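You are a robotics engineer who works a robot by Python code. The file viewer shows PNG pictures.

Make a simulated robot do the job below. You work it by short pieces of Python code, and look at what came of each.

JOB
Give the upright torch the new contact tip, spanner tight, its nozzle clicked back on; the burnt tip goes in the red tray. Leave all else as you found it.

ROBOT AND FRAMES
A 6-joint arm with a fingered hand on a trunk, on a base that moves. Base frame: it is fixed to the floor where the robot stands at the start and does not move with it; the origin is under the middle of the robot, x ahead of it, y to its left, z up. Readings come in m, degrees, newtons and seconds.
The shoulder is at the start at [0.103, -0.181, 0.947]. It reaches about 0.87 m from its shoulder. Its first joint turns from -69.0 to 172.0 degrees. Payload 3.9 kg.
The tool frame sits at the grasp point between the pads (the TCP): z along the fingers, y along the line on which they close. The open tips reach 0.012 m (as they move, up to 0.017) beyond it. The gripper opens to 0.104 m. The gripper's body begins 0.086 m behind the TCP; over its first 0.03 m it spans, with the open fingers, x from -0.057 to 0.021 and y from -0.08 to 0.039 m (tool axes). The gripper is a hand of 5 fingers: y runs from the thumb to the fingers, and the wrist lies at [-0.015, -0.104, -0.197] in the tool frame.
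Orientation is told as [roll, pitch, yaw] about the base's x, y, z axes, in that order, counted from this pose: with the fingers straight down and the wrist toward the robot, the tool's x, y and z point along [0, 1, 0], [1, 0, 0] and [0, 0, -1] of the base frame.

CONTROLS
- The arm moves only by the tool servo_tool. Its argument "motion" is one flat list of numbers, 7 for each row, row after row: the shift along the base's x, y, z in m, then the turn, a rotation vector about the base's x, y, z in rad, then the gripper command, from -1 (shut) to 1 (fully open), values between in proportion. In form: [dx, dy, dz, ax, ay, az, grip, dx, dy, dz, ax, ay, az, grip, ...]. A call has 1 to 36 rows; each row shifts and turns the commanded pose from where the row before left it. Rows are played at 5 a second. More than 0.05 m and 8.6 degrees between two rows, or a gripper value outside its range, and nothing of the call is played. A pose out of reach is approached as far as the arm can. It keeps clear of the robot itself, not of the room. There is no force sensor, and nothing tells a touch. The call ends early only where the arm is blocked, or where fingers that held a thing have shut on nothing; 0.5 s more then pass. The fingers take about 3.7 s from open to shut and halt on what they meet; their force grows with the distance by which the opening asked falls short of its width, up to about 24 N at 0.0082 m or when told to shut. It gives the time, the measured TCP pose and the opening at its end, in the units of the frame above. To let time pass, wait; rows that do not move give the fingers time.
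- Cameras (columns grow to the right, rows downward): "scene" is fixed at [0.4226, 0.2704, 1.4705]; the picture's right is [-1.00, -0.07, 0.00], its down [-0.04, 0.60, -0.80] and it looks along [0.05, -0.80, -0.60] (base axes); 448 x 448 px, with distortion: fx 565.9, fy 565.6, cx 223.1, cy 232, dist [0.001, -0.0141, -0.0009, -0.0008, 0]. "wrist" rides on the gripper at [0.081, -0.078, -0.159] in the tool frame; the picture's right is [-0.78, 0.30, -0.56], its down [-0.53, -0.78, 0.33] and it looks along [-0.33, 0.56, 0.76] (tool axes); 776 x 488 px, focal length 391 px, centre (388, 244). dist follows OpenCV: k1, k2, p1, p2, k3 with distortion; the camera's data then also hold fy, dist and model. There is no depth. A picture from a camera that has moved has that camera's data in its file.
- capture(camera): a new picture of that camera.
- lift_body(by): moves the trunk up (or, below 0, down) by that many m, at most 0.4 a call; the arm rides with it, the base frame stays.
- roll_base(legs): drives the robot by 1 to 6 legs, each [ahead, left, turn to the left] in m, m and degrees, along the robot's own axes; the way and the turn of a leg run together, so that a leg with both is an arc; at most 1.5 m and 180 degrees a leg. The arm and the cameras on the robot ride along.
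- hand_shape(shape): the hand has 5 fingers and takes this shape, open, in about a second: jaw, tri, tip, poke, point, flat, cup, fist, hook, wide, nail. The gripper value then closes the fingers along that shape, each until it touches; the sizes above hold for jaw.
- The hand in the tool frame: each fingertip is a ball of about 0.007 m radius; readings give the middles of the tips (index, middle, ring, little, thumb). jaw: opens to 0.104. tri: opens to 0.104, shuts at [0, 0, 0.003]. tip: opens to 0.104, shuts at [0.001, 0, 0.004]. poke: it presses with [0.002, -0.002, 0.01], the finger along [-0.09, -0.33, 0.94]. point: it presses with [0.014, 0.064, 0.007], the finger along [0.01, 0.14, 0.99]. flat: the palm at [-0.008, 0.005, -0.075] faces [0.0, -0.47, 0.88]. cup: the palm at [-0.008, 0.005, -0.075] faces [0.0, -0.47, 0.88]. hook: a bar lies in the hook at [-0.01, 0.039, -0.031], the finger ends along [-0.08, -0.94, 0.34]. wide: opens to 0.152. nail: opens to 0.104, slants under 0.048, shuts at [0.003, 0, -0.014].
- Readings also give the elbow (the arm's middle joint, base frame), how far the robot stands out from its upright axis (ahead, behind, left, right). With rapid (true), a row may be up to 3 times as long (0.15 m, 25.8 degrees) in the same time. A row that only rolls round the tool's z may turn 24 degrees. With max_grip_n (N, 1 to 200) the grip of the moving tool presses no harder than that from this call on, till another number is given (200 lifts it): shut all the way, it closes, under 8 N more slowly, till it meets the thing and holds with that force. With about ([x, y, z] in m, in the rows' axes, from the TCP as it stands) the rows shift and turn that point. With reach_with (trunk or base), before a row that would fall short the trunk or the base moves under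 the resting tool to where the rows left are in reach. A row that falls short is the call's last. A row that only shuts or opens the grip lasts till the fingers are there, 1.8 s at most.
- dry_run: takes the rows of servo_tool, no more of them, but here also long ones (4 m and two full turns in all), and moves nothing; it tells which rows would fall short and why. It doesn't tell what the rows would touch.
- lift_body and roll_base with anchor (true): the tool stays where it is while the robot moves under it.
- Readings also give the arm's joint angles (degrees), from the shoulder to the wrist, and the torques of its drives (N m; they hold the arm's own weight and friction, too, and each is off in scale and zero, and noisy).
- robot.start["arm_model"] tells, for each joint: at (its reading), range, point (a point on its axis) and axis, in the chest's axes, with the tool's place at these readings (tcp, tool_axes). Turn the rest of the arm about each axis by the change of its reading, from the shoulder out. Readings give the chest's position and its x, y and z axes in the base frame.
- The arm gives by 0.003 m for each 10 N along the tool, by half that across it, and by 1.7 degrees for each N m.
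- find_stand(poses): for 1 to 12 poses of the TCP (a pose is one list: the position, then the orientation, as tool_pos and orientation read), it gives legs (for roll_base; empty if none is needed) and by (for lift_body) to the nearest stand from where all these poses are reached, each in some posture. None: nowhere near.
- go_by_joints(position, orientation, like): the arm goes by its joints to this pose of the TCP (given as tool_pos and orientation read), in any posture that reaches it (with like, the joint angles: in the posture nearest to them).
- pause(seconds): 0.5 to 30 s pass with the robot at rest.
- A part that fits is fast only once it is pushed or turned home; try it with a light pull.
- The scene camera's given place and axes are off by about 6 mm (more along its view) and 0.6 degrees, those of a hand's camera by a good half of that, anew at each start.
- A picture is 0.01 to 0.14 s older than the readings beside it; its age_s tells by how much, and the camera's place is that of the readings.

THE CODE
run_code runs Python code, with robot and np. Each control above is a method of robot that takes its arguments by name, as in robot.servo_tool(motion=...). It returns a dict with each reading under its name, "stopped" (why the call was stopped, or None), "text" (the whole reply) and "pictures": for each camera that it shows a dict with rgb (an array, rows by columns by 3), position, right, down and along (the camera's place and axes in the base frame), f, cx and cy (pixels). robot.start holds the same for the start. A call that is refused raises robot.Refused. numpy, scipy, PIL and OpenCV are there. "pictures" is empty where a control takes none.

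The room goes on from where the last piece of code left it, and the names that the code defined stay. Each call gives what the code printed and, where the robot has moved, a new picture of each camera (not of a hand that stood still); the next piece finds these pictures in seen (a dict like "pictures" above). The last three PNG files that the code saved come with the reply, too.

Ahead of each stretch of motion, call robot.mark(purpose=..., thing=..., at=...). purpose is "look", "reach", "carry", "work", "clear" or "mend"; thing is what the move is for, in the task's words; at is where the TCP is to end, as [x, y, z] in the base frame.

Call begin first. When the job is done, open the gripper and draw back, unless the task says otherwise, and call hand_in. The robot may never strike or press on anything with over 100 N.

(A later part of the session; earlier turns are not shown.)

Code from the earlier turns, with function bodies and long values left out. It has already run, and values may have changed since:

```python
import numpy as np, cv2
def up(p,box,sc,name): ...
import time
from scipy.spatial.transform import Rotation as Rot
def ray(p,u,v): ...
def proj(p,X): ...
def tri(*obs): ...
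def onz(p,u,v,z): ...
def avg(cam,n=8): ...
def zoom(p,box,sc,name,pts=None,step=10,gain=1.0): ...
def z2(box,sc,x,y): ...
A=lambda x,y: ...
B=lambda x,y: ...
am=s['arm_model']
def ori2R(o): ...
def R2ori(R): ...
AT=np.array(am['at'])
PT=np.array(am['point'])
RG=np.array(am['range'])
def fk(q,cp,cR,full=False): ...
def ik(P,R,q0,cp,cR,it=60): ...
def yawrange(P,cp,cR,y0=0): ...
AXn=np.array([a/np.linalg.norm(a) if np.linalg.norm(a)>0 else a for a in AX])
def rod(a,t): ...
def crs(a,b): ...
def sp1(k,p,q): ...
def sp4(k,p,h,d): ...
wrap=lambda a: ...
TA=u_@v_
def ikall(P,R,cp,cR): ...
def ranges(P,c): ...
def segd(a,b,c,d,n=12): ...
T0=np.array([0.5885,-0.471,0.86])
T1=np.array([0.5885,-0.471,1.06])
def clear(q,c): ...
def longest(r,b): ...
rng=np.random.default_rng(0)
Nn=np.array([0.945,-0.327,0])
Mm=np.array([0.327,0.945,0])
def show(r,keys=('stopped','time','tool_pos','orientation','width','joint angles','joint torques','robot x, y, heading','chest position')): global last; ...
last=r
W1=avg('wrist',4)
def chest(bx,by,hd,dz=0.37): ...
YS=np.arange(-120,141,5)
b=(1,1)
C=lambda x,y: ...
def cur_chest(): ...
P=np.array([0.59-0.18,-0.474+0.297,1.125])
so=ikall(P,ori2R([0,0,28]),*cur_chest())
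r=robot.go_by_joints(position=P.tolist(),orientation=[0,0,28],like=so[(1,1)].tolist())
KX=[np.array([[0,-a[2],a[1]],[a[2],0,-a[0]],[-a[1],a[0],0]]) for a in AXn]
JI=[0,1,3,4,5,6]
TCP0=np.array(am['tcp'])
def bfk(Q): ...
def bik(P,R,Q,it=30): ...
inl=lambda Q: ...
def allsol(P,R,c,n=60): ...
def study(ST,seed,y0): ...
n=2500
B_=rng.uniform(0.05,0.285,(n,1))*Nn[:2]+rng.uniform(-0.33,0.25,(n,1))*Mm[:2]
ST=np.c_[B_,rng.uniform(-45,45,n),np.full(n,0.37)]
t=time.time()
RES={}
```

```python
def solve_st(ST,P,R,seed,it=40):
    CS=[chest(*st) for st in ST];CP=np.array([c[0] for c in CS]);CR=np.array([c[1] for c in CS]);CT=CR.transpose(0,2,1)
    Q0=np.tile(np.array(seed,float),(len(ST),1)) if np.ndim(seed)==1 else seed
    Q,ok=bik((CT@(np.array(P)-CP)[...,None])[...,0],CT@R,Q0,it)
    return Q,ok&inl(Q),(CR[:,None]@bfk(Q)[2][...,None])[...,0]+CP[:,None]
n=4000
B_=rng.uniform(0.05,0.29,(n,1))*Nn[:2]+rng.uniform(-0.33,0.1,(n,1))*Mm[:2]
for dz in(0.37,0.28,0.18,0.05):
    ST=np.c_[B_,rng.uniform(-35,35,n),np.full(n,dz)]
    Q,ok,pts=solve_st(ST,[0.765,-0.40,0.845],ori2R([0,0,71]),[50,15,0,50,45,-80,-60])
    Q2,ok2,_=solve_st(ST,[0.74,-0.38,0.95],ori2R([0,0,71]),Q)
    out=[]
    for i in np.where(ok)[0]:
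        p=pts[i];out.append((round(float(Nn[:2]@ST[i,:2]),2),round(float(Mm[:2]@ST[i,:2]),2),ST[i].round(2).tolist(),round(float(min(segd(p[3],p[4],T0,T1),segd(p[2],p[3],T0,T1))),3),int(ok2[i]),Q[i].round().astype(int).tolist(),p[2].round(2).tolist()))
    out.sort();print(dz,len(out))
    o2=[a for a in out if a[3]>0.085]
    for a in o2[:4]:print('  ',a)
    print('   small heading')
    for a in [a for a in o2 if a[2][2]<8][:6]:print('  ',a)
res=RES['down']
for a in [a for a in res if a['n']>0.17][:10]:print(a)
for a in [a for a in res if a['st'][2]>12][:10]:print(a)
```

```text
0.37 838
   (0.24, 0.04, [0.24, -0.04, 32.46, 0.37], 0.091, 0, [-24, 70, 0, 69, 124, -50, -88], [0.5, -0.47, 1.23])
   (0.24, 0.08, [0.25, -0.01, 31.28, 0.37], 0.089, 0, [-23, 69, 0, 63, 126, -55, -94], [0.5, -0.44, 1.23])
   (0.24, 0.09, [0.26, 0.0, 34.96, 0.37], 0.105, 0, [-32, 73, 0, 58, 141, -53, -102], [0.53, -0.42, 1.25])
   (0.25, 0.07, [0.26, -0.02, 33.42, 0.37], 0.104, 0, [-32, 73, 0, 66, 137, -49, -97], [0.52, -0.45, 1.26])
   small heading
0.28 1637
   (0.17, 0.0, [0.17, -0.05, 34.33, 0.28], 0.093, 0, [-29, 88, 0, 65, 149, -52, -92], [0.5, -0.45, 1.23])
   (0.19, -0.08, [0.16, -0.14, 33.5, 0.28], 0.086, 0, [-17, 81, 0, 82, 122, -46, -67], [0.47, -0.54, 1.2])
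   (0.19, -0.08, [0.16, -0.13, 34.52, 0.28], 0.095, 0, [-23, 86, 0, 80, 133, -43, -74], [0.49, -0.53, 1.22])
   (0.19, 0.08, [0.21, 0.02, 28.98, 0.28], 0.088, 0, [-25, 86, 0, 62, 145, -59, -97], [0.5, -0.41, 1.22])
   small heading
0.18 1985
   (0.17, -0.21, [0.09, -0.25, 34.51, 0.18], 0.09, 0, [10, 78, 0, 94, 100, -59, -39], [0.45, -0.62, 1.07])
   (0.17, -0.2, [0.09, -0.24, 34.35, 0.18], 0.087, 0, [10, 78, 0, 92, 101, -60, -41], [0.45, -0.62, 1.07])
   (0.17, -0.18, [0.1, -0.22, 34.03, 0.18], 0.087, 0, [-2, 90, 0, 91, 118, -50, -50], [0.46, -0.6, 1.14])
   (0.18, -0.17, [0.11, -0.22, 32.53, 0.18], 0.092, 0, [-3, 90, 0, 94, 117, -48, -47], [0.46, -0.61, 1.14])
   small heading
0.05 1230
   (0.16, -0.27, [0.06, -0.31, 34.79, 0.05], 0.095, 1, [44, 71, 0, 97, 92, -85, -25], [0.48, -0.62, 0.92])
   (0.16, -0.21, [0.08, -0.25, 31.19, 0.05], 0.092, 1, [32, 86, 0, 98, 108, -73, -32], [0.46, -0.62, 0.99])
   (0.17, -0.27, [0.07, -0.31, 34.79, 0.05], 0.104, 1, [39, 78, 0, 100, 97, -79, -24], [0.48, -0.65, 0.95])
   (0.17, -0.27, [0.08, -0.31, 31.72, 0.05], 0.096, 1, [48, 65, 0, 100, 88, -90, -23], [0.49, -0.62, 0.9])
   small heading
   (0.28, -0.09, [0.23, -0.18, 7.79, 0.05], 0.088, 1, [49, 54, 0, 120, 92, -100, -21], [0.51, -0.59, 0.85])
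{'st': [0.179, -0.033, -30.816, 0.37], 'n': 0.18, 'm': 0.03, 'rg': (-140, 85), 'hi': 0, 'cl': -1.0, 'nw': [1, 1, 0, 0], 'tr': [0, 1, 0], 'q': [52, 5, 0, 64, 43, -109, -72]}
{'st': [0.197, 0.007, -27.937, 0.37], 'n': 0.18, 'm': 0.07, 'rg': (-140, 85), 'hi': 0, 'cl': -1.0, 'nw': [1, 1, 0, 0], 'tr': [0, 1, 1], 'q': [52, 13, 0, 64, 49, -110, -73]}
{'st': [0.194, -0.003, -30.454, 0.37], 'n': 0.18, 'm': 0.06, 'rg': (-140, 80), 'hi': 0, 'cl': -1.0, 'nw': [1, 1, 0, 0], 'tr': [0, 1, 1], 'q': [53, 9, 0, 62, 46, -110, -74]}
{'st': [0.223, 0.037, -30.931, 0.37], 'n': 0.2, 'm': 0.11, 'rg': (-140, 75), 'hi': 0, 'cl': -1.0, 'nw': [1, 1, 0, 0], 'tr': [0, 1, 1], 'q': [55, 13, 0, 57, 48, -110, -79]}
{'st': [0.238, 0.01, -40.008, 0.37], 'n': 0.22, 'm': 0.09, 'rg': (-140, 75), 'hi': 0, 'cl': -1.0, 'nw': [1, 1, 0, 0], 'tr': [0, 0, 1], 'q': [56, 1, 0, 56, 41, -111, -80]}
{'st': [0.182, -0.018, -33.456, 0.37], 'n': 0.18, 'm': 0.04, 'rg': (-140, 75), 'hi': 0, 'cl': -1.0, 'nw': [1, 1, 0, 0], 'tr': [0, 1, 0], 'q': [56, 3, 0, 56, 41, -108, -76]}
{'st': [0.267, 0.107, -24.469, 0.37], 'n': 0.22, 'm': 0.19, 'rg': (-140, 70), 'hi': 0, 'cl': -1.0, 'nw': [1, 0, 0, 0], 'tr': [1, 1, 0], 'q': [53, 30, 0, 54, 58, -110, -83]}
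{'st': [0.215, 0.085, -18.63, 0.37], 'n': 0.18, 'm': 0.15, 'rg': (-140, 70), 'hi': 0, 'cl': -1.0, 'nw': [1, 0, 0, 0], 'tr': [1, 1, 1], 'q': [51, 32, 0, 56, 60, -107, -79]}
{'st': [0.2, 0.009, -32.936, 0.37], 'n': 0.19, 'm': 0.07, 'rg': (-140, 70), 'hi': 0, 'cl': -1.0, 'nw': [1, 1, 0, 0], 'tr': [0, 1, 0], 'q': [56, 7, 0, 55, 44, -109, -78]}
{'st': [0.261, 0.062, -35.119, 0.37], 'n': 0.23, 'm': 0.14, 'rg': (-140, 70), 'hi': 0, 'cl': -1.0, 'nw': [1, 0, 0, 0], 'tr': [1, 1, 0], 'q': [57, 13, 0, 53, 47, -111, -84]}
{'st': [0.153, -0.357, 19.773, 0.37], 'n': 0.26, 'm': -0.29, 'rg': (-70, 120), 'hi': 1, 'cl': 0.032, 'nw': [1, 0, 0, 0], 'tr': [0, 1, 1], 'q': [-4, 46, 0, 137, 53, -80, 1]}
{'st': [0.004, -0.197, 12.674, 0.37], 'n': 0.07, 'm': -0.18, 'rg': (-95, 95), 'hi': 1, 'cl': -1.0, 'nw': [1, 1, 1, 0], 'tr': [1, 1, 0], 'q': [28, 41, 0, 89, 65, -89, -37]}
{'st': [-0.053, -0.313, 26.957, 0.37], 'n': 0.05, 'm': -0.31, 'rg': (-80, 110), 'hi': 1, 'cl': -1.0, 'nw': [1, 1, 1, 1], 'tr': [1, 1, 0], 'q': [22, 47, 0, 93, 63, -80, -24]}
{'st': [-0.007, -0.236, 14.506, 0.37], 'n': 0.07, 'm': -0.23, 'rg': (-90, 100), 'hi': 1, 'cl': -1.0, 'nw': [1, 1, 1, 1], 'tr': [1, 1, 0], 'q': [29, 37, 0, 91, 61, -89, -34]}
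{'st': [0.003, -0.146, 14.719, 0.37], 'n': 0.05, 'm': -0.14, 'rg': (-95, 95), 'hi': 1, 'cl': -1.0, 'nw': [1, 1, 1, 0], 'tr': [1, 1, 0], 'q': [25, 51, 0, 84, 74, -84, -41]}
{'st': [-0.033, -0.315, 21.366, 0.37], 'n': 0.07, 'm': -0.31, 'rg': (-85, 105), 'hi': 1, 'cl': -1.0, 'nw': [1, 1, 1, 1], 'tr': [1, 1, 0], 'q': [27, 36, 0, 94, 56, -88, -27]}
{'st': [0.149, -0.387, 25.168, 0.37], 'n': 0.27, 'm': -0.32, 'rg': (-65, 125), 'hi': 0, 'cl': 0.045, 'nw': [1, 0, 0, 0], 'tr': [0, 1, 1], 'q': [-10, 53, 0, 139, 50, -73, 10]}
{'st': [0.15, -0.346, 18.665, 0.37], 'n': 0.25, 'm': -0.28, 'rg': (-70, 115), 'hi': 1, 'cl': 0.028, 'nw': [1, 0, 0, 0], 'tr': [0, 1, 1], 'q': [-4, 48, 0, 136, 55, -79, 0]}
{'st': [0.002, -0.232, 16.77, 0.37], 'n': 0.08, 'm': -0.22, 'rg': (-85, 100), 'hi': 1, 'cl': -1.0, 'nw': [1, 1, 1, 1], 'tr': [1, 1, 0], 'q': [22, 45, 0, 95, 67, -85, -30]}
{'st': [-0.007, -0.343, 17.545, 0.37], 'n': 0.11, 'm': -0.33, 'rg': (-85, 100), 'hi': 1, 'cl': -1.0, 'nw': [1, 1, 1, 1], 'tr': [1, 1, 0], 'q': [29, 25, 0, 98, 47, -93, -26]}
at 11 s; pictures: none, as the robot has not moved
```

```python
t=time.time();ALL=[]
while time.time()-t<100:
    n=3000
    B_=rng.uniform(0.0,0.285,(n,1))*Nn[:2]+rng.uniform(-0.33,0.3,(n,1))*Mm[:2]
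    ST=np.c_[B_,rng.uniform(-10,75,n),rng.choice([0.37,0.37,0.27,0.15],n)]
    seed=[[30,20,0,110,50,-90,-20],[-33,135,0,120,9,-16,100],[-10,80,0,110,90,-50,-20],[-20,120,0,100,140,-30,-50],[-30,120,0,100,-20,30,100]][rng.integers(5)]
    ALL+=study(ST,seed,55)
print(len(ALL))
ALL.sort(key=lambda a:a['rg'][0]-a['rg'][1])
for dz in(0.37,0.27,0.15):
    print(dz)
    for a in [a for a in ALL if a['cl']>0.085 and a['st'][3]==dz][:12]:print(a)
    print('up')
    for a in [a for a in ALL if a['q'][1]>90 and a['st'][3]==dz][:6]:print(a)
```

```text
5641
0.37
up
{'st': [0.233, -0.013, -3.135, 0.37], 'n': 0.22, 'm': 0.06, 'rg': (45, 250), 'hi': 0, 'cl': -1.0, 'nw': [0, 0, 0, 0], 'tr': [0, 0, 0], 'q': [-37, 99, 0, 84, -29, 48, 84]}
{'st': [0.27, -0.012, -6.141, 0.37], 'n': 0.26, 'm': 0.08, 'rg': (50, 250), 'hi': 0, 'cl': -1.0, 'nw': [0, 0, 0, 0], 'tr': [0, 0, 0], 'q': [-31, 95, 0, 86, -38, 51, 88]}
{'st': [0.185, -0.114, -6.828, 0.37], 'n': 0.21, 'm': -0.05, 'rg': (-45, 115), 'hi': 1, 'cl': -1.0, 'nw': [0, 0, 0, 0], 'tr': [0, 0, 0], 'q': [-51, 127, 0, 99, 13, 28, 63]}
{'st': [0.209, -0.043, -0.933, 0.37], 'n': 0.21, 'm': 0.03, 'rg': (45, 205), 'hi': 1, 'cl': -1.0, 'nw': [0, 0, 0, 0], 'tr': [0, 0, 0], 'q': [-37, 100, 0, 87, -28, 44, 87]}
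{'st': [0.216, -0.045, -1.586, 0.37], 'n': 0.22, 'm': 0.03, 'rg': (45, 200), 'hi': 1, 'cl': -1.0, 'nw': [0, 0, 0, 0], 'tr': [0, 0, 0], 'q': [-37, 100, 0, 88, -30, 44, 88]}
{'st': [0.159, -0.103, -4.897, 0.37], 'n': 0.18, 'm': -0.05, 'rg': (-50, 100), 'hi': 1, 'cl': -1.0, 'nw': [0, 0, 0, 0], 'tr': [0, 0, 0], 'q': [-53, 128, 0, 94, 15, 31, 63]}
0.27
up
{'st': [0.151, 0.024, -1.825, 0.27], 'n': 0.13, 'm': 0.07, 'rg': (25, 250), 'hi': 1, 'cl': -1.0, 'nw': [0, 0, 0, 0], 'tr': [0, 1, 0], 'q': [-28, 111, 0, 71, -18, 62, 84]}
{'st': [0.136, 0.023, 0.03, 0.27], 'n': 0.12, 'm': 0.07, 'rg': (25, 250), 'hi': 1, 'cl': -1.0, 'nw': [0, 0, 0, 0], 'tr': [0, 1, 0], 'q': [-29, 110, 0, 68, -17, 63, 84]}
{'st': [0.094, -0.024, 4.992, 0.27], 'n': 0.1, 'm': 0.01, 'rg': (30, 250), 'hi': 1, 'cl': -1.0, 'nw': [0, 0, 0, 0], 'tr': [0, 1, 0], 'q': [-25, 107, 0, 72, -23, 59, 91]}
{'st': [0.075, -0.049, 7.068, 0.27], 'n': 0.09, 'm': -0.02, 'rg': (30, 250), 'hi': 1, 'cl': -1.0, 'nw': [0, 0, 0, 0], 'tr': [0, 0, 0], 'q': [-24, 107, 0, 73, -24, 57, 94]}
{'st': [0.142, 0.031, 0.956, 0.27], 'n': 0.12, 'm': 0.08, 'rg': (35, 250), 'hi': 1, 'cl': -1.0, 'nw': [0, 0, 0, 0], 'tr': [0, 1, 1], 'q': [-25, 106, 0, 67, -22, 65, 85]}
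{'st': [0.208, 0.085, -3.909, 0.27], 'n': 0.17, 'm': 0.15, 'rg': (40, 250), 'hi': 1, 'cl': -1.0, 'nw': [0, 0, 0, 0], 'tr': [0, 1, 1], 'q': [-24, 104, 0, 63, -24, 72, 80]}
0.15
{'st': [0.055, -0.271, 17.122, 0.15], 'n': 0.14, 'm': -0.24, 'rg': (40, 175), 'hi': 1, 'cl': 0.087, 'nw': [0, 0, 0, 0], 'tr': [0, 0, 0], 'q': [18, 104, 0, 100, -56, 61, 147]}
{'st': [0.039, -0.295, 19.253, 0.15], 'n': 0.13, 'm': -0.27, 'rg': (40, 170), 'hi': 1, 'cl': 0.086, 'nw': [0, 0, 0, 0], 'tr': [0, 0, 0], 'q': [15, 107, 0, 99, -53, 58, 148]}
{'st': [0.055, -0.271, 16.622, 0.15], 'n': 0.14, 'm': -0.24, 'rg': (40, 170), 'hi': 1, 'cl': 0.087, 'nw': [0, 0, 0, 0], 'tr': [0, 0, 0], 'q': [17, 106, 0, 100, -54, 60, 146]}
{'st': [0.064, -0.311, 20.124, 0.15], 'n': 0.16, 'm': -0.27, 'rg': (50, 175), 'hi': 1, 'cl': 0.101, 'nw': [0, 0, 0, 0], 'tr': [0, 0, 0], 'q': [25, 100, 0, 105, -64, 65, 158]}
{'st': [0.093, -0.274, 15.626, 0.15], 'n': 0.18, 'm': -0.23, 'rg': (50, 175), 'hi': 1, 'cl': 0.102, 'nw': [0, 0, 0, 0], 'tr': [0, 0, 0], 'q': [30, 93, 0, 106, -68, 72, 157]}
{'st': [0.058, -0.357, 23.318, 0.15], 'n': 0.17, 'm': -0.32, 'rg': (50, 170), 'hi': 1, 'cl': 0.107, 'nw': [0, 0, 0, 0], 'tr': [0, 0, 0], 'q': [21, 105, 0, 107, -62, 58, 162]}
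up
{'st': [0.118, -0.063, 3.808, 0.15], 'n': 0.13, 'm': -0.02, 'rg': (45, 250), 'hi': 1, 'cl': 0.051, 'nw': [0, 0, 0, 0], 'tr': [0, 1, 1], 'q': [16, 101, 0, 81, -47, 77, 118]}
{'st': [0.143, -0.04, 1.275, 0.15], 'n': 0.15, 'm': 0.01, 'rg': (45, 250), 'hi': 1, 'cl': 0.054, 'nw': [0, 0, 0, 1], 'tr': [0, 1, 1], 'q': [17, 100, 0, 81, -47, 79, 115]}
{'st': [0.176, -0.024, -1.532, 0.15], 'n': 0.17, 'm': 0.03, 'rg': (50, 250), 'hi': 1, 'cl': 0.062, 'nw': [0, 0, 0, 0], 'tr': [0, 1, 1], 'q': [22, 96, 0, 82, -52, 84, 116]}
{'st': [0.161, -0.035, 0.14, 0.15], 'n': 0.16, 'm': 0.02, 'rg': (55, 250), 'hi': 1, 'cl': 0.06, 'nw': [0, 0, 0, 0], 'tr': [0, 1, 1], 'q': [23, 96, 0, 82, -53, 83, 118]}
{'st': [0.123, -0.052, 2.374, 0.15], 'n': 0.13, 'm': -0.01, 'rg': (40, 220), 'hi': 1, 'cl': 0.049, 'nw': [0, 0, 0, 1], 'tr': [0, 1, 1], 'q': [12, 104, 0, 80, -42, 75, 114]}
{'st': [0.209, 0.007, -7.577, 0.15], 'n': 0.2, 'm': 0.08, 'rg': (35, 200), 'hi': 1, 'cl': 0.063, 'nw': [0, 0, 0, 1], 'tr': [0, 1, 1], 'q': [8, 107, 0, 81, -37, 78, 104]}
at 11 s; pictures: none, as the robot has not moved
```

```python
from scipy.spatial import cKDTree
ZT=0.853
c00=np.array([0.762,-0.500,ZT]);c10=np.array([0.630,-0.903,ZT]);c11=np.array([0.765,-0.94,1.125]);c01=c00+c11-c10
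OB={'torch':np.array([[0.59+.012*np.cos(a),-0.474+.012*np.sin(a),z] for z in np.arange(0.86,1.061,0.01) for a in np.arange(6)]),
 'card':np.array([c00+(c10-c00)*u+(c01-c00)*v for u in np.linspace(0,1,40) for v in np.linspace(0,1,30)]),
 'block':np.array([[0.60,-0.478,0]]+u*Nn+v*Mm+[0,0,0.91] for u in np.linspace(0,0.12,12) for v in(-.02,0,.02)) if False else np.array([np.array([0.60,-0.478,0.91])+u*Nn+v*Mm for u in np.linspace(0,0.12,12) for v in(-.02,0,.02)]),
 'newtip':np.array([[0.495,-0.635,z] for z in(0.87,0.88,0.895)])}
TREE={k:cKDTree(v) for k,v in OB.items()}
def spheres(Q,CP,CR):
    p,r,pts,axs=bfk(Q);W=pts[:,4];J5=W-0.0617*axs[:,4];S=[];rad=[]
    for a,b,n,ra in[(pts[:,1],pts[:,2],6,.06),(pts[:,2],pts[:,3],2,.05),(pts[:,3],J5,8,.045),(J5,W,3,.047)]:
        for u in np.linspace(0,1,n):S.append(a+(b-a)*u);rad.append(ra)
    for v,ra in[([0.081,-0.078,-0.159],.027),([-0.015,-0.08,-0.165],.035),([-0.015,-0.05,-0.125],.035),([-0.017,-0.015,-0.095],.043),([-0.017,0.02,-0.07],.043)]:
        S.append(p+r@np.array(v));rad.append(ra)
    S=np.stack(S,1);return (CR[:,None]@S[...,None])[...,0]+CP[:,None],np.array(rad)
def clr(Q,CP,CR):
    S,rad=spheres(Q,CP,CR)
    o={k:(t.query(S)[0]-rad).min(1) for k,t in TREE.items()}
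    o['wall']=(S@Mm+0.695-rad).min(1)
    o['table']=(np.hypot(np.maximum(0,0.579-S@Nn),np.maximum(0,S[...,2]-ZT))-rad)[:,:20].min(1)
    return o
def CPR(ST):
    CS=[chest(*st) for st in ST];return np.array([c[0] for c in CS]),np.array([c[1] for c in CS])
t=time.time();SP=[]
while time.time()-t<70:
    n=4000
    B_=rng.uniform(0.1,0.285,(n,1))*Nn[:2]+rng.uniform(-0.38,0.35,(n,1))*Mm[:2]
    ST=np.c_[B_,rng.uniform(-60,75,n),rng.choice([0.37,0.37,0.27,0.15],n)]
    Q,ok,pts=solve_st(ST,[0.77,-0.402,0.845],ori2R([0,0,71]),rng.uniform(RG[:,0]*.8,RG[:,1]*.8,(n,7)))
    ST=ST[ok];Q=Q[ok];c=np.min(list(clr(Q,*CPR(ST)).values()),0);k=c>0.02;ST=ST[k];Q=Q[k];c=c[k]
    Q2=Q;ok=np.ones(len(Q),bool);zz=np.full(len(Q),0.845)
    for z in np.arange(0.87,1.1,0.025):
        Q3,o,_=solve_st(ST,[0.77,-0.402,z],ori2R([0,0,71]),Q2,8);ok&=o&(np.abs(Q3-Q2).max(1)<25);Q2=Q3;zz[ok]=z
    SP+=[(round(float(zz[i]),3),round(float(c[i]),3),ST[i].round(2).tolist(),round(float(Nn[:2]@ST[i,:2]),2),round(float(Mm[:2]@ST[i,:2]),2),Q[i].round().astype(int).tolist()) for i in range(len(Q))]
for dz in(0.37,0.27,0.15):
  for nm,f in dict(dn=lambda q:q[1]<85 and q[5]<0,dnflip=lambda q:q[1]<85 and q[5]>0,up=lambda q:q[1]>=85 and q[5]<0,upflip=lambda q:q[1]>=85 and q[5]>0).items():
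    L=[a for a in SP if a[2][3]==dz and f(a[5])];print(dz,nm,len(L))
    L.sort(key=lambda a:(-a[0],-min(a[1],0.04),abs(a[2][2])))
    for a in L[:4]:print('   ',a)
```

```text
0.37 dn 3583
    (1.095, 0.04, [0.26, -0.02, -0.11, 0.37], 0.25, 0.06, [47, 24, 0, 29, 54, -83, -99])
    (1.095, 0.04, [0.32, 0.06, 0.27, 0.37], 0.28, 0.16, [46, 34, 0, 23, 60, -86, -109])
    (1.095, 0.04, [0.31, 0.05, 0.34, 0.37], 0.28, 0.14, [40, 33, 0, 33, 62, -87, -103])
    (1.095, 0.04, [0.29, 0.01, -0.49, 0.37], 0.27, 0.1, [42, 28, 0, 35, 58, -86, -99])
0.37 dnflip 2360
    (1.095, 0.034, [0.14, -0.42, 17.2, 0.37], 0.27, -0.35, [54, 11, 0, 4, -128, 52, 88])
    (1.095, 0.033, [0.15, -0.41, 11.76, 0.37], 0.28, -0.33, [55, 6, 0, 4, -131, 52, 87])
    (1.095, 0.033, [0.14, -0.41, 14.7, 0.37], 0.27, -0.34, [53, 9, 0, 8, -130, 54, 89])
    (1.095, 0.032, [0.15, -0.4, 12.5, 0.37], 0.27, -0.33, [54, 8, 0, 6, -131, 53, 88])
0.37 up 34
    (0.97, 0.029, [0.23, -0.02, 73.65, 0.37], 0.22, 0.05, [149, 128, 0, 20, -17, -94, -130])
    (0.945, 0.029, [0.25, 0.01, 70.6, 0.37], 0.24, 0.09, [140, 129, 0, 8, -10, -90, -130])
    (0.945, 0.028, [0.24, -0.01, 72.55, 0.37], 0.23, 0.07, [150, 128, 0, 21, -17, -95, -131])
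    (0.945, 0.026, [0.26, 0.01, 67.91, 0.37], 0.24, 0.1, [151, 127, 0, 18, -21, -95, -133])
0.37 upflip 10
    (0.895, 0.026, [0.21, -0.04, 73.63, 0.37], 0.21, 0.03, [158, 136, 0, 35, 160, 100, 38])
    (0.87, 0.04, [0.29, 0.02, 66.71, 0.37], 0.27, 0.11, [165, 136, 0, 47, 151, 107, 26])
    (0.87, 0.034, [0.3, 0.04, 67.91, 0.37], 0.27, 0.13, [152, 140, 0, 33, 162, 104, 31])
    (0.87, 0.031, [0.25, 0.02, 63.72, 0.37], 0.23, 0.1, [160, 133, 0, 31, 152, 100, 33])
0.27 dn 1129
    (1.095, 0.04, [0.35, 0.17, 5.82, 0.27], 0.28, 0.27, [29, 60, 0, 47, 89, -96, -100])
    (1.095, 0.04, [0.35, 0.16, 6.62, 0.27], 0.27, 0.26, [26, 61, 0, 49, 92, -94, -98])
    (1.095, 0.04, [0.34, 0.16, 7.61, 0.27], 0.27, 0.26, [28, 61, 0, 46, 91, -95, -99])
    (1.095, 0.04, [0.36, 0.17, 7.79, 0.27], 0.28, 0.28, [22, 64, 0, 49, 97, -93, -100])
0.27 dnflip 381
    (1.095, 0.026, [0.04, -0.39, 22.93, 0.27], 0.17, -0.36, [66, 22, 0, 11, -130, 65, 96])
    (1.095, 0.025, [0.12, -0.38, -0.76, 0.27], 0.24, -0.32, [67, -2, 0, 15, -143, 67, 98])
    (1.095, 0.025, [0.13, -0.37, -3.53, 0.27], 0.24, -0.31, [68, -4, 0, 11, -143, 66, 96])
    (1.095, 0.025, [0.1, -0.38, 5.89, 0.27], 0.22, -0.33, [66, 5, 0, 16, -139, 67, 98])
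0.27 up 313
    (0.995, 0.039, [0.16, -0.39, 33.64, 0.27], 0.28, -0.32, [-63, 147, 0, 79, -123, -28, -121])
    (0.97, 0.035, [0.21, -0.22, 18.49, 0.27], 0.27, -0.14, [-63, 144, 0, 78, -135, -36, -124])
    (0.97, 0.033, [0.21, -0.26, 20.78, 0.27], 0.28, -0.17, [-62, 145, 0, 81, -131, -33, -126])
    (0.945, 0.04, [0.16, -0.3, 28.16, 0.27], 0.25, -0.23, [-63, 143, 0, 75, -133, -34, -119])
0.27 upflip 747
    (1.095, 0.04, [0.23, -0.17, 7.68, 0.27], 0.27, -0.09, [-65, 144, 0, 90, 53, 33, 33])
    (1.095, 0.04, [0.24, -0.16, 8.06, 0.27], 0.28, -0.07, [-63, 139, 0, 94, 50, 30, 31])
    (1.095, 0.04, [0.25, -0.1, 8.27, 0.27], 0.27, -0.02, [-64, 131, 0, 87, 35, 35, 39])
    (1.095, 0.04, [0.22, -0.18, 8.88, 0.27], 0.27, -0.1, [-65, 144, 0, 91, 55, 32, 32])
0.15 dn 872
    (1.095, 0.04, [0.16, -0.37, 35.06, 0.15], 0.27, -0.29, [11, 76, 0, 116, 84, -59, -12])
    (1.095, 0.04, [0.16, -0.41, 37.82, 0.15], 0.28, -0.33, [15, 70, 0, 117, 78, -64, -8])
    (1.095, 0.036, [0.17, -0.33, 30.68, 0.15], 0.27, -0.25, [12, 75, 0, 118, 86, -61, -15])
    (1.095, 0.035, [0.16, -0.32, 31.85, 0.15], 0.25, -0.25, [11, 78, 0, 114, 89, -58, -18])
0.15 dnflip 16
    (0.995, 0.021, [0.08, -0.35, -9.23, 0.15], 0.19, -0.3, [87, -8, 0, 12, -146, 77, 102])
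    (0.995, 0.02, [0.01, -0.38, 14.43, 0.15], 0.13, -0.35, [86, 16, 0, 12, -139, 77, 103])
    (0.995, 0.02, [0.0, -0.38, 16.09, 0.15], 0.13, -0.36, [87, 18, 0, 12, -139, 77, 102])
    (0.995, 0.02, [-0.0, -0.39, 18.72, 0.15], 0.12, -0.37, [87, 20, 0, 11, -138, 76, 102])
0.15 up 229
    (1.095, 0.04, [0.22, -0.01, 13.26, 0.15], 0.21, 0.07, [-20, 113, 0, 79, 162, -56, -92])
    (1.095, 0.04, [0.22, 0.01, 13.82, 0.15], 0.2, 0.08, [-21, 113, 0, 75, 163, -59, -94])
    (1.095, 0.04, [0.19, -0.12, 17.59, 0.15], 0.22, -0.05, [-18, 117, 0, 93, 159, -42, -79])
    (1.095, 0.04, [0.18, -0.06, 17.98, 0.15], 0.2, 0.0, [-19, 114, 0, 82, 161, -51, -86])
0.15 upflip 980
    (1.095, 0.04, [0.24, -0.13, -0.12, 0.15], 0.27, -0.05, [-39, 139, 0, 95, 20, 37, 60])
    (1.095, 0.04, [0.23, -0.14, 0.16, 0.15], 0.26, -0.05, [-39, 140, 0, 95, 21, 37, 60])
    (1.095, 0.04, [0.24, -0.15, -0.61, 0.15], 0.28, -0.07, [-38, 142, 0, 100, 24, 33, 58])
    (1.095, 0.04, [0.25, -0.11, -0.83, 0.15], 0.27, -0.02, [-38, 136, 0, 95, 14, 38, 62])
at 11 s; pictures: none, as the robot has not moved
```

```python
n=5000
B_=rng.uniform(0.15,0.285,(n,1))*Nn[:2]+rng.uniform(-0.15,0.3,(n,1))*Mm[:2]
ST=np.c_[B_,rng.uniform(-35,35,n),np.full(n,0.37)]
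Q,ok,pts=solve_st(ST,[0.77,-0.402,0.845],ori2R([0,0,71]),[47,24,0,29,54,-83,-99])
ok&=Q[:,3]>15
ST=ST[ok];Q=Q[ok];c=np.min(list(clr(Q,*CPR(ST)).values()),0);k=c>0.02;ST=ST[k];Q=Q[k];c=c[k]
info={tuple(np.round(ST[i],3).tolist()):(round(float(c[i]),3),int(Q[i,3])) for i in range(len(ST))}
res=study(ST,[30,20,0,110,50,-90,-20],55);print(len(ST),len(res))
res.sort(key=lambda a:a['rg'][0]-a['rg'][1])
for a in res[:15]:print(a,info[tuple(a['st'])])
print()
for a in [a for a in res if a['hi'] and any(a['nw'])][:15]:print(a,info[tuple(a['st'])])
print()
for a in [a for a in RES['down'] if a['hi'] and any(a['nw']) and a['m']>-0.02 and a['st'][2]>-15][:15]:print(a)
```

```text
443 15
{'st': [0.215, -0.161, -5.127, 0.37], 'n': 0.26, 'm': -0.08, 'rg': (-90, 90), 'hi': 1, 'cl': 0.047, 'nw': [1, 1, 1, 1], 'tr': [0, 1, 1], 'q': [8, 46, 0, 122, 75, -87, -30]} (0.026, 21)
{'st': [0.249, -0.135, -12.021, 0.37], 'n': 0.28, 'm': -0.05, 'rg': (-100, 80), 'hi': 1, 'cl': -1.0, 'nw': [1, 1, 1, 1], 'tr': [0, 1, 0], 'q': [13, 40, 0, 120, 74, -95, -35]} (0.025, 26)
{'st': [0.215, -0.138, -2.401, 0.37], 'n': 0.25, 'm': -0.06, 'rg': (-80, 95), 'hi': 1, 'cl': 0.047, 'nw': [0, 0, 1, 1], 'tr': [0, 1, 1], 'q': [0, 63, 0, 121, 85, -71, -30]} (0.021, 27)
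{'st': [0.169, -0.193, 6.213, 0.37], 'n': 0.22, 'm': -0.13, 'rg': (-70, 105), 'hi': 0, 'cl': 0.041, 'nw': [0, 0, 0, 1], 'tr': [0, 1, 1], 'q': [-6, 70, 0, 124, 82, -61, -20]} (0.024, 18)
{'st': [0.213, -0.206, -8.168, 0.37], 'n': 0.27, 'm': -0.13, 'rg': (-40, 75), 'hi': 1, 'cl': -1.0, 'nw': [1, 1, 1, 1], 'tr': [0, 0, 0], 'q': [15, 25, 0, 123, 60, -104, -31]} (0.026, 17)
{'st': [0.226, -0.211, -11.789, 0.37], 'n': 0.28, 'm': -0.13, 'rg': (-20, 65), 'hi': 0, 'cl': -1.0, 'nw': [1, 1, 1, 1], 'tr': [0, 0, 0], 'q': [17, 16, 0, 123, 55, -111, -35]} (0.02, 22)
{'st': [0.217, -0.13, -2.509, 0.37], 'n': 0.25, 'm': -0.05, 'rg': (35, 95), 'hi': 1, 'cl': 0.049, 'nw': [0, 0, 1, 1], 'tr': [0, 1, 1], 'q': [-1, 66, 0, 120, 87, -69, -32]} (0.025, 25)
{'st': [0.266, -0.079, -8.196, 0.37], 'n': 0.28, 'm': 0.01, 'rg': (45, 95), 'hi': 1, 'cl': 0.056, 'nw': [0, 0, 1, 1], 'tr': [0, 1, 0], 'q': [-3, 72, 0, 117, 96, -66, -41]} (0.024, 37)
{'st': [0.279, -0.052, -8.739, 0.37], 'n': 0.28, 'm': 0.04, 'rg': (50, 95), 'hi': 0, 'cl': 0.063, 'nw': [0, 0, 1, 1], 'tr': [1, 1, 0], 'q': [-8, 81, 0, 114, 105, -60, -48]} (0.031, 35)
{'st': [0.27, -0.066, -7.633, 0.37], 'n': 0.28, 'm': 0.03, 'rg': (50, 95), 'hi': 0, 'cl': 0.058, 'nw': [0, 0, 1, 1], 'tr': [1, 1, 0], 'q': [-9, 81, 0, 116, 104, -58, -46]} (0.026, 37)
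{'st': [0.27, -0.059, -8.455, 0.37], 'n': 0.27, 'm': 0.03, 'rg': (50, 95), 'hi': 0, 'cl': 0.064, 'nw': [0, 0, 1, 1], 'tr': [1, 1, 0], 'q': [-4, 75, 0, 114, 100, -65, -45]} (0.035, 29)
{'st': [0.279, -0.049, -10.092, 0.37], 'n': 0.28, 'm': 0.05, 'rg': (45, 90), 'hi': 1, 'cl': 0.068, 'nw': [0, 0, 1, 1], 'tr': [1, 1, 0], 'q': [-1, 72, 0, 113, 99, -69, -47]} (0.04, 26)
{'st': [0.26, -0.07, -5.939, 0.37], 'n': 0.27, 'm': 0.02, 'rg': (55, 100), 'hi': 0, 'cl': 0.057, 'nw': [0, 0, 1, 1], 'tr': [1, 1, 0], 'q': [-14, 88, 0, 115, 109, -50, -47]} (0.026, 35)
{'st': [0.265, -0.048, -6.21, 0.37], 'n': 0.27, 'm': 0.04, 'rg': (55, 95), 'hi': 0, 'cl': 0.066, 'nw': [0, 0, 0, 1], 'tr': [0, 1, 0], 'q': [-19, 96, 0, 111, 122, -45, -57]} (0.04, 25)
{'st': [0.284, -0.028, -8.575, 0.37], 'n': 0.28, 'm': 0.07, 'rg': (55, 95), 'hi': 0, 'cl': 0.073, 'nw': [0, 0, 1, 1], 'tr': [1, 1, 0], 'q': [-12, 88, 0, 110, 115, -55, -56]} (0.04, 21)

{'st': [0.215, -0.161, -5.127, 0.37], 'n': 0.26, 'm': -0.08, 'rg': (-90, 90), 'hi': 1, 'cl': 0.047, 'nw': [1, 1, 1, 1], 'tr': [0, 1, 1], 'q': [8, 46, 0, 122, 75, -87, -30]} (0.026, 21)
{'st': [0.249, -0.135, -12.021, 0.37], 'n': 0.28, 'm': -0.05, 'rg': (-100, 80), 'hi': 1, 'cl': -1.0, 'nw': [1, 1, 1, 1], 'tr': [0, 1, 0], 'q': [13, 40, 0, 120, 74, -95, -35]} (0.025, 26)
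{'st': [0.215, -0.138, -2.401, 0.37], 'n': 0.25, 'm': -0.06, 'rg': (-80, 95), 'hi': 1, 'cl': 0.047, 'nw': [0, 0, 1, 1], 'tr': [0, 1, 1], 'q': [0, 63, 0, 121, 85, -71, -30]} (0.021, 27)
{'st': [0.213, -0.206, -8.168, 0.37], 'n': 0.27, 'm': -0.13, 'rg': (-40, 75), 'hi': 1, 'cl': -1.0, 'nw': [1, 1, 1, 1], 'tr': [0, 0, 0], 'q': [15, 25, 0, 123, 60, -104, -31]} (0.026, 17)
{'st': [0.217, -0.13, -2.509, 0.37], 'n': 0.25, 'm': -0.05, 'rg': (35, 95), 'hi': 1, 'cl': 0.049, 'nw': [0, 0, 1, 1], 'tr': [0, 1, 1], 'q': [-1, 66, 0, 120, 87, -69, -32]} (0.025, 25)
{'st': [0.266, -0.079, -8.196, 0.37], 'n': 0.28, 'm': 0.01, 'rg': (45, 95), 'hi': 1, 'cl': 0.056, 'nw': [0, 0, 1, 1], 'tr': [0, 1, 0], 'q': [-3, 72, 0, 117, 96, -66, -41]} (0.024, 37)
{'st': [0.279, -0.049, -10.092, 0.37], 'n': 0.28, 'm': 0.05, 'rg': (45, 90), 'hi': 1, 'cl': 0.068, 'nw': [0, 0, 1, 1], 'tr': [1, 1, 0], 'q': [-1, 72, 0, 113, 99, -69, -47]} (0.04, 26)

{'st': [0.052, -0.031, 2.72, 0.37], 'n': 0.06, 'm': -0.01, 'rg': (-140, 80), 'hi': 1, 'cl': -1.0, 'nw': [1, 1, 0, 0], 'tr': [1, 1, 0], 'q': [42, 41, 0, 65, 67, -96, -61]}
{'st': [0.124, 0.012, -11.565, 0.37], 'n': 0.11, 'm': 0.05, 'rg': (-140, 75), 'hi': 1, 'cl': -1.0, 'nw': [1, 1, 0, 0], 'tr': [1, 1, 0], 'q': [50, 29, 0, 60, 58, -103, -70]}
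{'st': [0.142, 0.02, -11.014, 0.37], 'n': 0.13, 'm': 0.06, 'rg': (-130, 85), 'hi': 1, 'cl': -1.0, 'nw': [1, 1, 0, 0], 'tr': [1, 1, 1], 'q': [45, 33, 0, 66, 62, -103, -68]}
{'st': [0.077, 0.0, -1.791, 0.37], 'n': 0.07, 'm': 0.03, 'rg': (-140, 75), 'hi': 1, 'cl': -1.0, 'nw': [1, 1, 0, 0], 'tr': [1, 1, 0], 'q': [46, 38, 0, 60, 64, -99, -67]}
{'st': [0.138, 0.006, -13.339, 0.37], 'n': 0.13, 'm': 0.05, 'rg': (-130, 85), 'hi': 1, 'cl': -1.0, 'nw': [1, 1, 0, 0], 'tr': [1, 1, 1], 'q': [47, 28, 0, 65, 58, -104, -68]}
{'st': [0.095, 0.035, 1.007, 0.37], 'n': 0.08, 'm': 0.06, 'rg': (-140, 75), 'hi': 1, 'cl': -1.0, 'nw': [1, 1, 0, 0], 'tr': [1, 1, 0], 'q': [42, 47, 0, 59, 71, -97, -69]}
{'st': [0.156, 0.035, -12.962, 0.37], 'n': 0.14, 'm': 0.08, 'rg': (-130, 80), 'hi': 1, 'cl': -1.0, 'nw': [1, 1, 0, 0], 'tr': [1, 1, 1], 'q': [47, 32, 0, 63, 61, -104, -70]}
{'st': [0.156, 0.054, -14.232, 0.37], 'n': 0.13, 'm': 0.1, 'rg': (-140, 70), 'hi': 1, 'cl': -1.0, 'nw': [1, 0, 0, 0], 'tr': [1, 1, 1], 'q': [53, 30, 0, 53, 57, -104, -77]}
{'st': [0.14, 0.063, -6.667, 0.37], 'n': 0.11, 'm': 0.11, 'rg': (-140, 70), 'hi': 1, 'cl': -1.0, 'nw': [1, 0, 0, 0], 'tr': [1, 1, 1], 'q': [48, 41, 0, 55, 65, -102, -75]}
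{'st': [0.1, 0.028, -5.857, 0.37], 'n': 0.09, 'm': 0.06, 'rg': (-140, 70), 'hi': 1, 'cl': -1.0, 'nw': [1, 1, 0, 0], 'tr': [1, 1, 0], 'q': [51, 36, 0, 53, 60, -101, -72]}
{'st': [0.069, -0.037, 2.124, 0.37], 'n': 0.08, 'm': -0.01, 'rg': (-115, 90), 'hi': 1, 'cl': -1.0, 'nw': [1, 1, 0, 0], 'tr': [1, 1, 0], 'q': [37, 43, 0, 72, 70, -95, -57]}
{'st': [0.136, 0.051, -5.892, 0.37], 'n': 0.11, 'm': 0.09, 'rg': (-130, 75), 'hi': 1, 'cl': -1.0, 'nw': [1, 1, 0, 0], 'tr': [1, 1, 1], 'q': [45, 41, 0, 60, 67, -101, -71]}
{'st': [0.07, 0.003, 3.951, 0.37], 'n': 0.06, 'm': 0.03, 'rg': (-125, 80), 'hi': 1, 'cl': -1.0, 'nw': [1, 1, 0, 0], 'tr': [1, 1, 0], 'q': [39, 48, 0, 64, 73, -95, -64]}
{'st': [0.101, 0.031, -5.643, 0.37], 'n': 0.09, 'm': 0.06, 'rg': (-140, 65), 'hi': 1, 'cl': -1.0, 'nw': [1, 1, 0, 0], 'tr': [1, 1, 0], 'q': [51, 36, 0, 53, 60, -100, -73]}
{'st': [0.067, 0.032, 3.021, 0.37], 'n': 0.05, 'm': 0.05, 'rg': (-140, 65), 'hi': 1, 'cl': -1.0, 'nw': [1, 1, 0, 0], 'tr': [1, 1, 0], 'q': [48, 45, 0, 50, 66, -97, -73]}
at 11 s; pictures: none, as the robot has not moved
```

```python
for a in study(np.array([[0.10,-0.125,-8,0.37],[0.08,-0.14,-8,0.37],[0.09,-0.15,-8,0.37],[0.07,-0.15,-6,0.37]]),[30,20,0,110,50,-90,-20],55):print(a)
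SA=np.array([0.085,-0.14,-7.5])
def Rz(a): return Rot.from_euler('z',a,degrees=True).as_matrix()
bx,by,bh=last['robot x, y, heading']
P=np.array([bx,by,0])+Rz(bh-SA[2])@(np.array([0.59,-0.474,1.125])-[SA[0],SA[1],0]);yw=25+bh-SA[2]
so=allsol(P,ori2R([0,0,yw]),cur_chest());print(P,yw,so)
qd=[q for q in so if q[1]<70 and q[5]<0][0]
Qp=np.linspace(last['joint angles'],qd,11)
for q in Qp:
    p,r_=fk(q,*cur_chest());print(p.round(3),R2ori(r_).round())
c=cur_chest();print({k:v.min().round(3) for k,v in clr(Qp,np.tile(c[0],(11,1)),np.tile(c[1],(11,1,1))).items()})
```

```text
{'st': [0.1, -0.125, -8.0, 0.37], 'n': 0.14, 'm': -0.09, 'rg': (-110, 75), 'hi': 1, 'cl': -1.0, 'nw': [1, 1, 1, 0], 'tr': [0, 1, 1], 'q': [37, 22, 0, 87, 55, -104, -50]}
{'st': [0.08, -0.14, -8.0, 0.37], 'n': 0.12, 'm': -0.11, 'rg': (-115, 80), 'hi': 1, 'cl': -1.0, 'nw': [1, 1, 1, 0], 'tr': [0, 1, 0], 'q': [40, 18, 0, 83, 51, -103, -51]}
{'st': [0.09, -0.15, -8.0, 0.37], 'n': 0.13, 'm': -0.11, 'rg': (-110, 75), 'hi': 1, 'cl': -1.0, 'nw': [1, 1, 1, 0], 'tr': [0, 1, 0], 'q': [37, 18, 0, 88, 51, -104, -49]}
{'st': [0.07, -0.15, -6.0, 0.37], 'n': 0.12, 'm': -0.12, 'rg': (-110, 80), 'hi': 1, 'cl': -1.0, 'nw': [1, 1, 1, 0], 'tr': [0, 1, 0], 'q': [39, 19, 0, 84, 51, -102, -50]}
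[ 0.5429979  -0.26062537  1.125     ] 32.7 [[  38.1   17.5    0.   102.5   38.  -105.4  -17.6]
 [  39.5   31.8    0.    84.9 -129.3   93.5  151.2]]
[ 0.409 -0.178  1.126] [-0.  0. 28.]
[ 0.473 -0.243  1.184] [ -9. -13.  22.]
[ 0.508 -0.321  1.234] [-16. -23.  15.]
[ 0.517 -0.398  1.263] [-20. -28.   7.]
[ 0.511 -0.463  1.265] [-21. -29.  -2.]
[ 0.5   -0.503  1.242] [-19. -26.  -9.]
[ 0.495 -0.512  1.203] [-16. -20. -12.]
[ 0.499 -0.487  1.161] [-13. -12.  -9.]
[ 0.513 -0.432  1.129] [-9. -5. -0.]
[ 0.53  -0.354  1.115] [-4. -1. 14.]
[ 0.543 -0.261  1.125] [ 0.  0. 33.]
{'torch': np.float64(0.111), 'card': np.float64(0.331), 'block': np.float64(0.255), 'newtip': np.float64(0.322), 'wall': np.float64(0.162), 'table': np.float64(0.32)}
at 11 s; pictures: none, as the robot has not moved
```

```python
for a in study(np.array([[0.05,-0.17,-5,0.37],[0.06,-0.17,-3,0.37],[0.06,-0.18,-5,0.37]]),[30,20,0,110,50,-90,-20],55):print(a)
SA=np.array([0.06,-0.17,-3])
P=np.array([bx,by,0])+Rz(bh-SA[2])@(np.array([0.59,-0.474,1.125])-[SA[0],SA[1],0]);yw=15+bh-SA[2]
so=allsol(P,ori2R([0,0,yw]),cur_chest());print(P,yw,so)
qd=[q for q in so if q[1]<70 and q[5]<0][0]
Qp=np.linspace(last['joint angles'],qd,21);cl={k:v.min().round(3) for k,v in clr(Qp,np.tile(c[0],(21,1)),np.tile(c[1],(21,1,1))).items()};print(cl,min(fk(q,*c)[0][2] for q in Qp))
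assert min(cl.values())>0.07
r=robot.go_by_joints(position=P.tolist(),orientation=[0,0,yw],like=qd.tolist());show(r);print(r['stands out'],r['elbow'])
W3=avg('wrist',6);S3=avg('scene',4);r3=last
```

```text
{'st': [0.05, -0.17, -5.0, 0.37], 'n': 0.1, 'm': -0.14, 'rg': (-115, 90), 'hi': 1, 'cl': -1.0, 'nw': [1, 1, 1, 0], 'tr': [0, 1, 0], 'q': [41, 16, 0, 81, 48, -102, -50]}
{'st': [0.06, -0.17, -3.0, 0.37], 'n': 0.11, 'm': -0.14, 'rg': (-105, 85), 'hi': 1, 'cl': -1.0, 'nw': [1, 1, 1, 0], 'tr': [1, 1, 0], 'q': [37, 21, 0, 87, 52, -101, -47]}
{'st': [0.06, -0.18, -5.0, 0.37], 'n': 0.12, 'm': -0.15, 'rg': (-110, 85), 'hi': 1, 'cl': -1.0, 'nw': [1, 1, 1, 0], 'tr': [0, 1, 0], 'q': [39, 16, 0, 85, 48, -102, -48]}
[ 0.54394334 -0.27124059  1.125     ] 18.2 [[  36.5   15.3    0.   104.9   27.1 -104.3   -7.9]
 [  37.5   33.     0.    90.4 -136.1   92.1  165.9]]
{'torch': np.float64(0.113), 'card': np.float64(0.331), 'block': np.float64(0.257), 'newtip': np.float64(0.326), 'wall': np.float64(0.162), 'table': np.float64(0.32)} 1.119288774725074
stopped: None | time: 16.7 | tool_pos: [0.5435, -0.2715, 1.1238] | orientation: [0.3, 0.0, 18.1] | width: 0.1038 | joint angles: [36.4, 15.3, 0.0, 105.5, 27.0, -104.7, -7.5] | joint torques: [16.02, 3.52, -0.1, 5.54, -0.42, 0.78, -0.06] | robot x, y, heading: [-0.0022, 0.0027, 0.2] | chest position: [-0.0289, -0.0048, 1.3488]
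[0.622, 0.284, 0.284, 0.362] [0.2238, -0.2697, 1.1101]
at 17 s; pictures: scene, wrist
```

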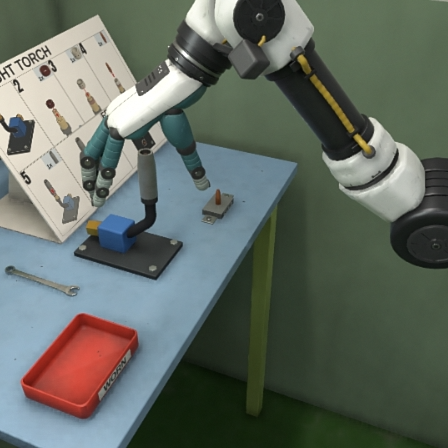

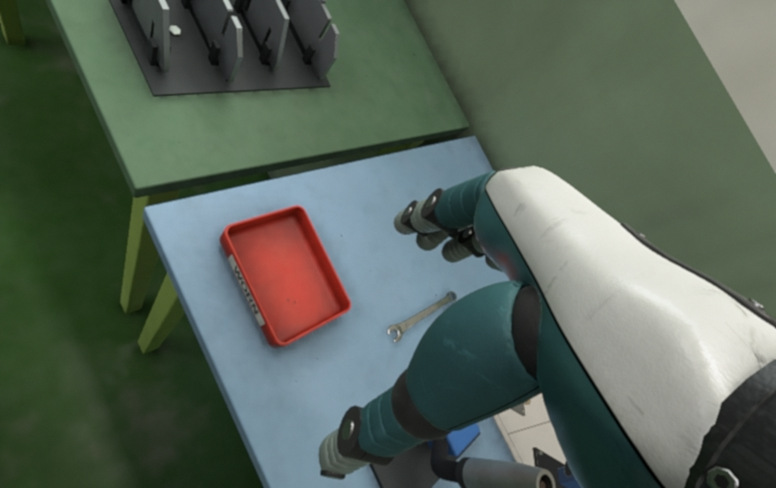

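```python
def drive(x,y,h,**kw):
    bx,by,bh=last['robot x, y, heading'];d=Rz(-bh)@np.array([x-bx,y-by,0]);th=np.radians(h-bh)
    if abs(th)>1e-4: d=Rz(-np.degrees(th)/2)@d*(th/2)/np.sin(th/2)
    r=robot.roll_base(legs=[[float(d[0]),float(d[1]),float(h-bh)]],**kw);show(r);return r
r=drive(0.045,-0.175,-3)
W4=avg('wrist',6);r4=last
r=robot.hand_shape(shape='tri');show(r);print(r['fingertips'])
W5=avg('wrist',6);S5=avg('scene',4);r5=last
zoom(W5,(180,180,520,488),3.5,'a.png',step=20)
```

```text
stopped: None | time: 18.8 | tool_pos: [0.5761, -0.4782, 1.123] | orientation: [0.4, 0.0, 15.2] | width: 0.1038 | joint angles: [36.5, 15.5, 0.0, 105.4, 27.2, -104.7, -7.5] | joint torques: [16.25, 3.16, -0.13, 6.04, -0.48, 0.69, -0.07] | robot x, y, heading: [0.047, -0.1784, -2.9] | chest position: [0.0173, -0.1817, 1.3492]
stopped: None | time: 19.7 | tool_pos: [0.577, -0.4757, 1.1243] | orientation: [0.3, 0.0, 15.2] | width: 0.1021 | joint angles: [36.5, 15.4, 0.0, 105.4, 27.2, -104.7, -7.5] | joint torques: [16.43, 3.23, -0.22, 5.84, -0.49, 0.7, -0.08] | robot x, y, heading: [0.0469, -0.1782, -2.9] | chest position: [0.0176, -0.1795, 1.3486]
[[0.0079, 0.0576, 0.0033], [-0.0088, 0.0587, 0.0042], [-0.0252, -0.007, -0.0519], [-0.0368, -0.0101, -0.0556], [0.0001, -0.0588, 0.0018]]
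at 20 s; pictures: scene, wrist, a.png
```

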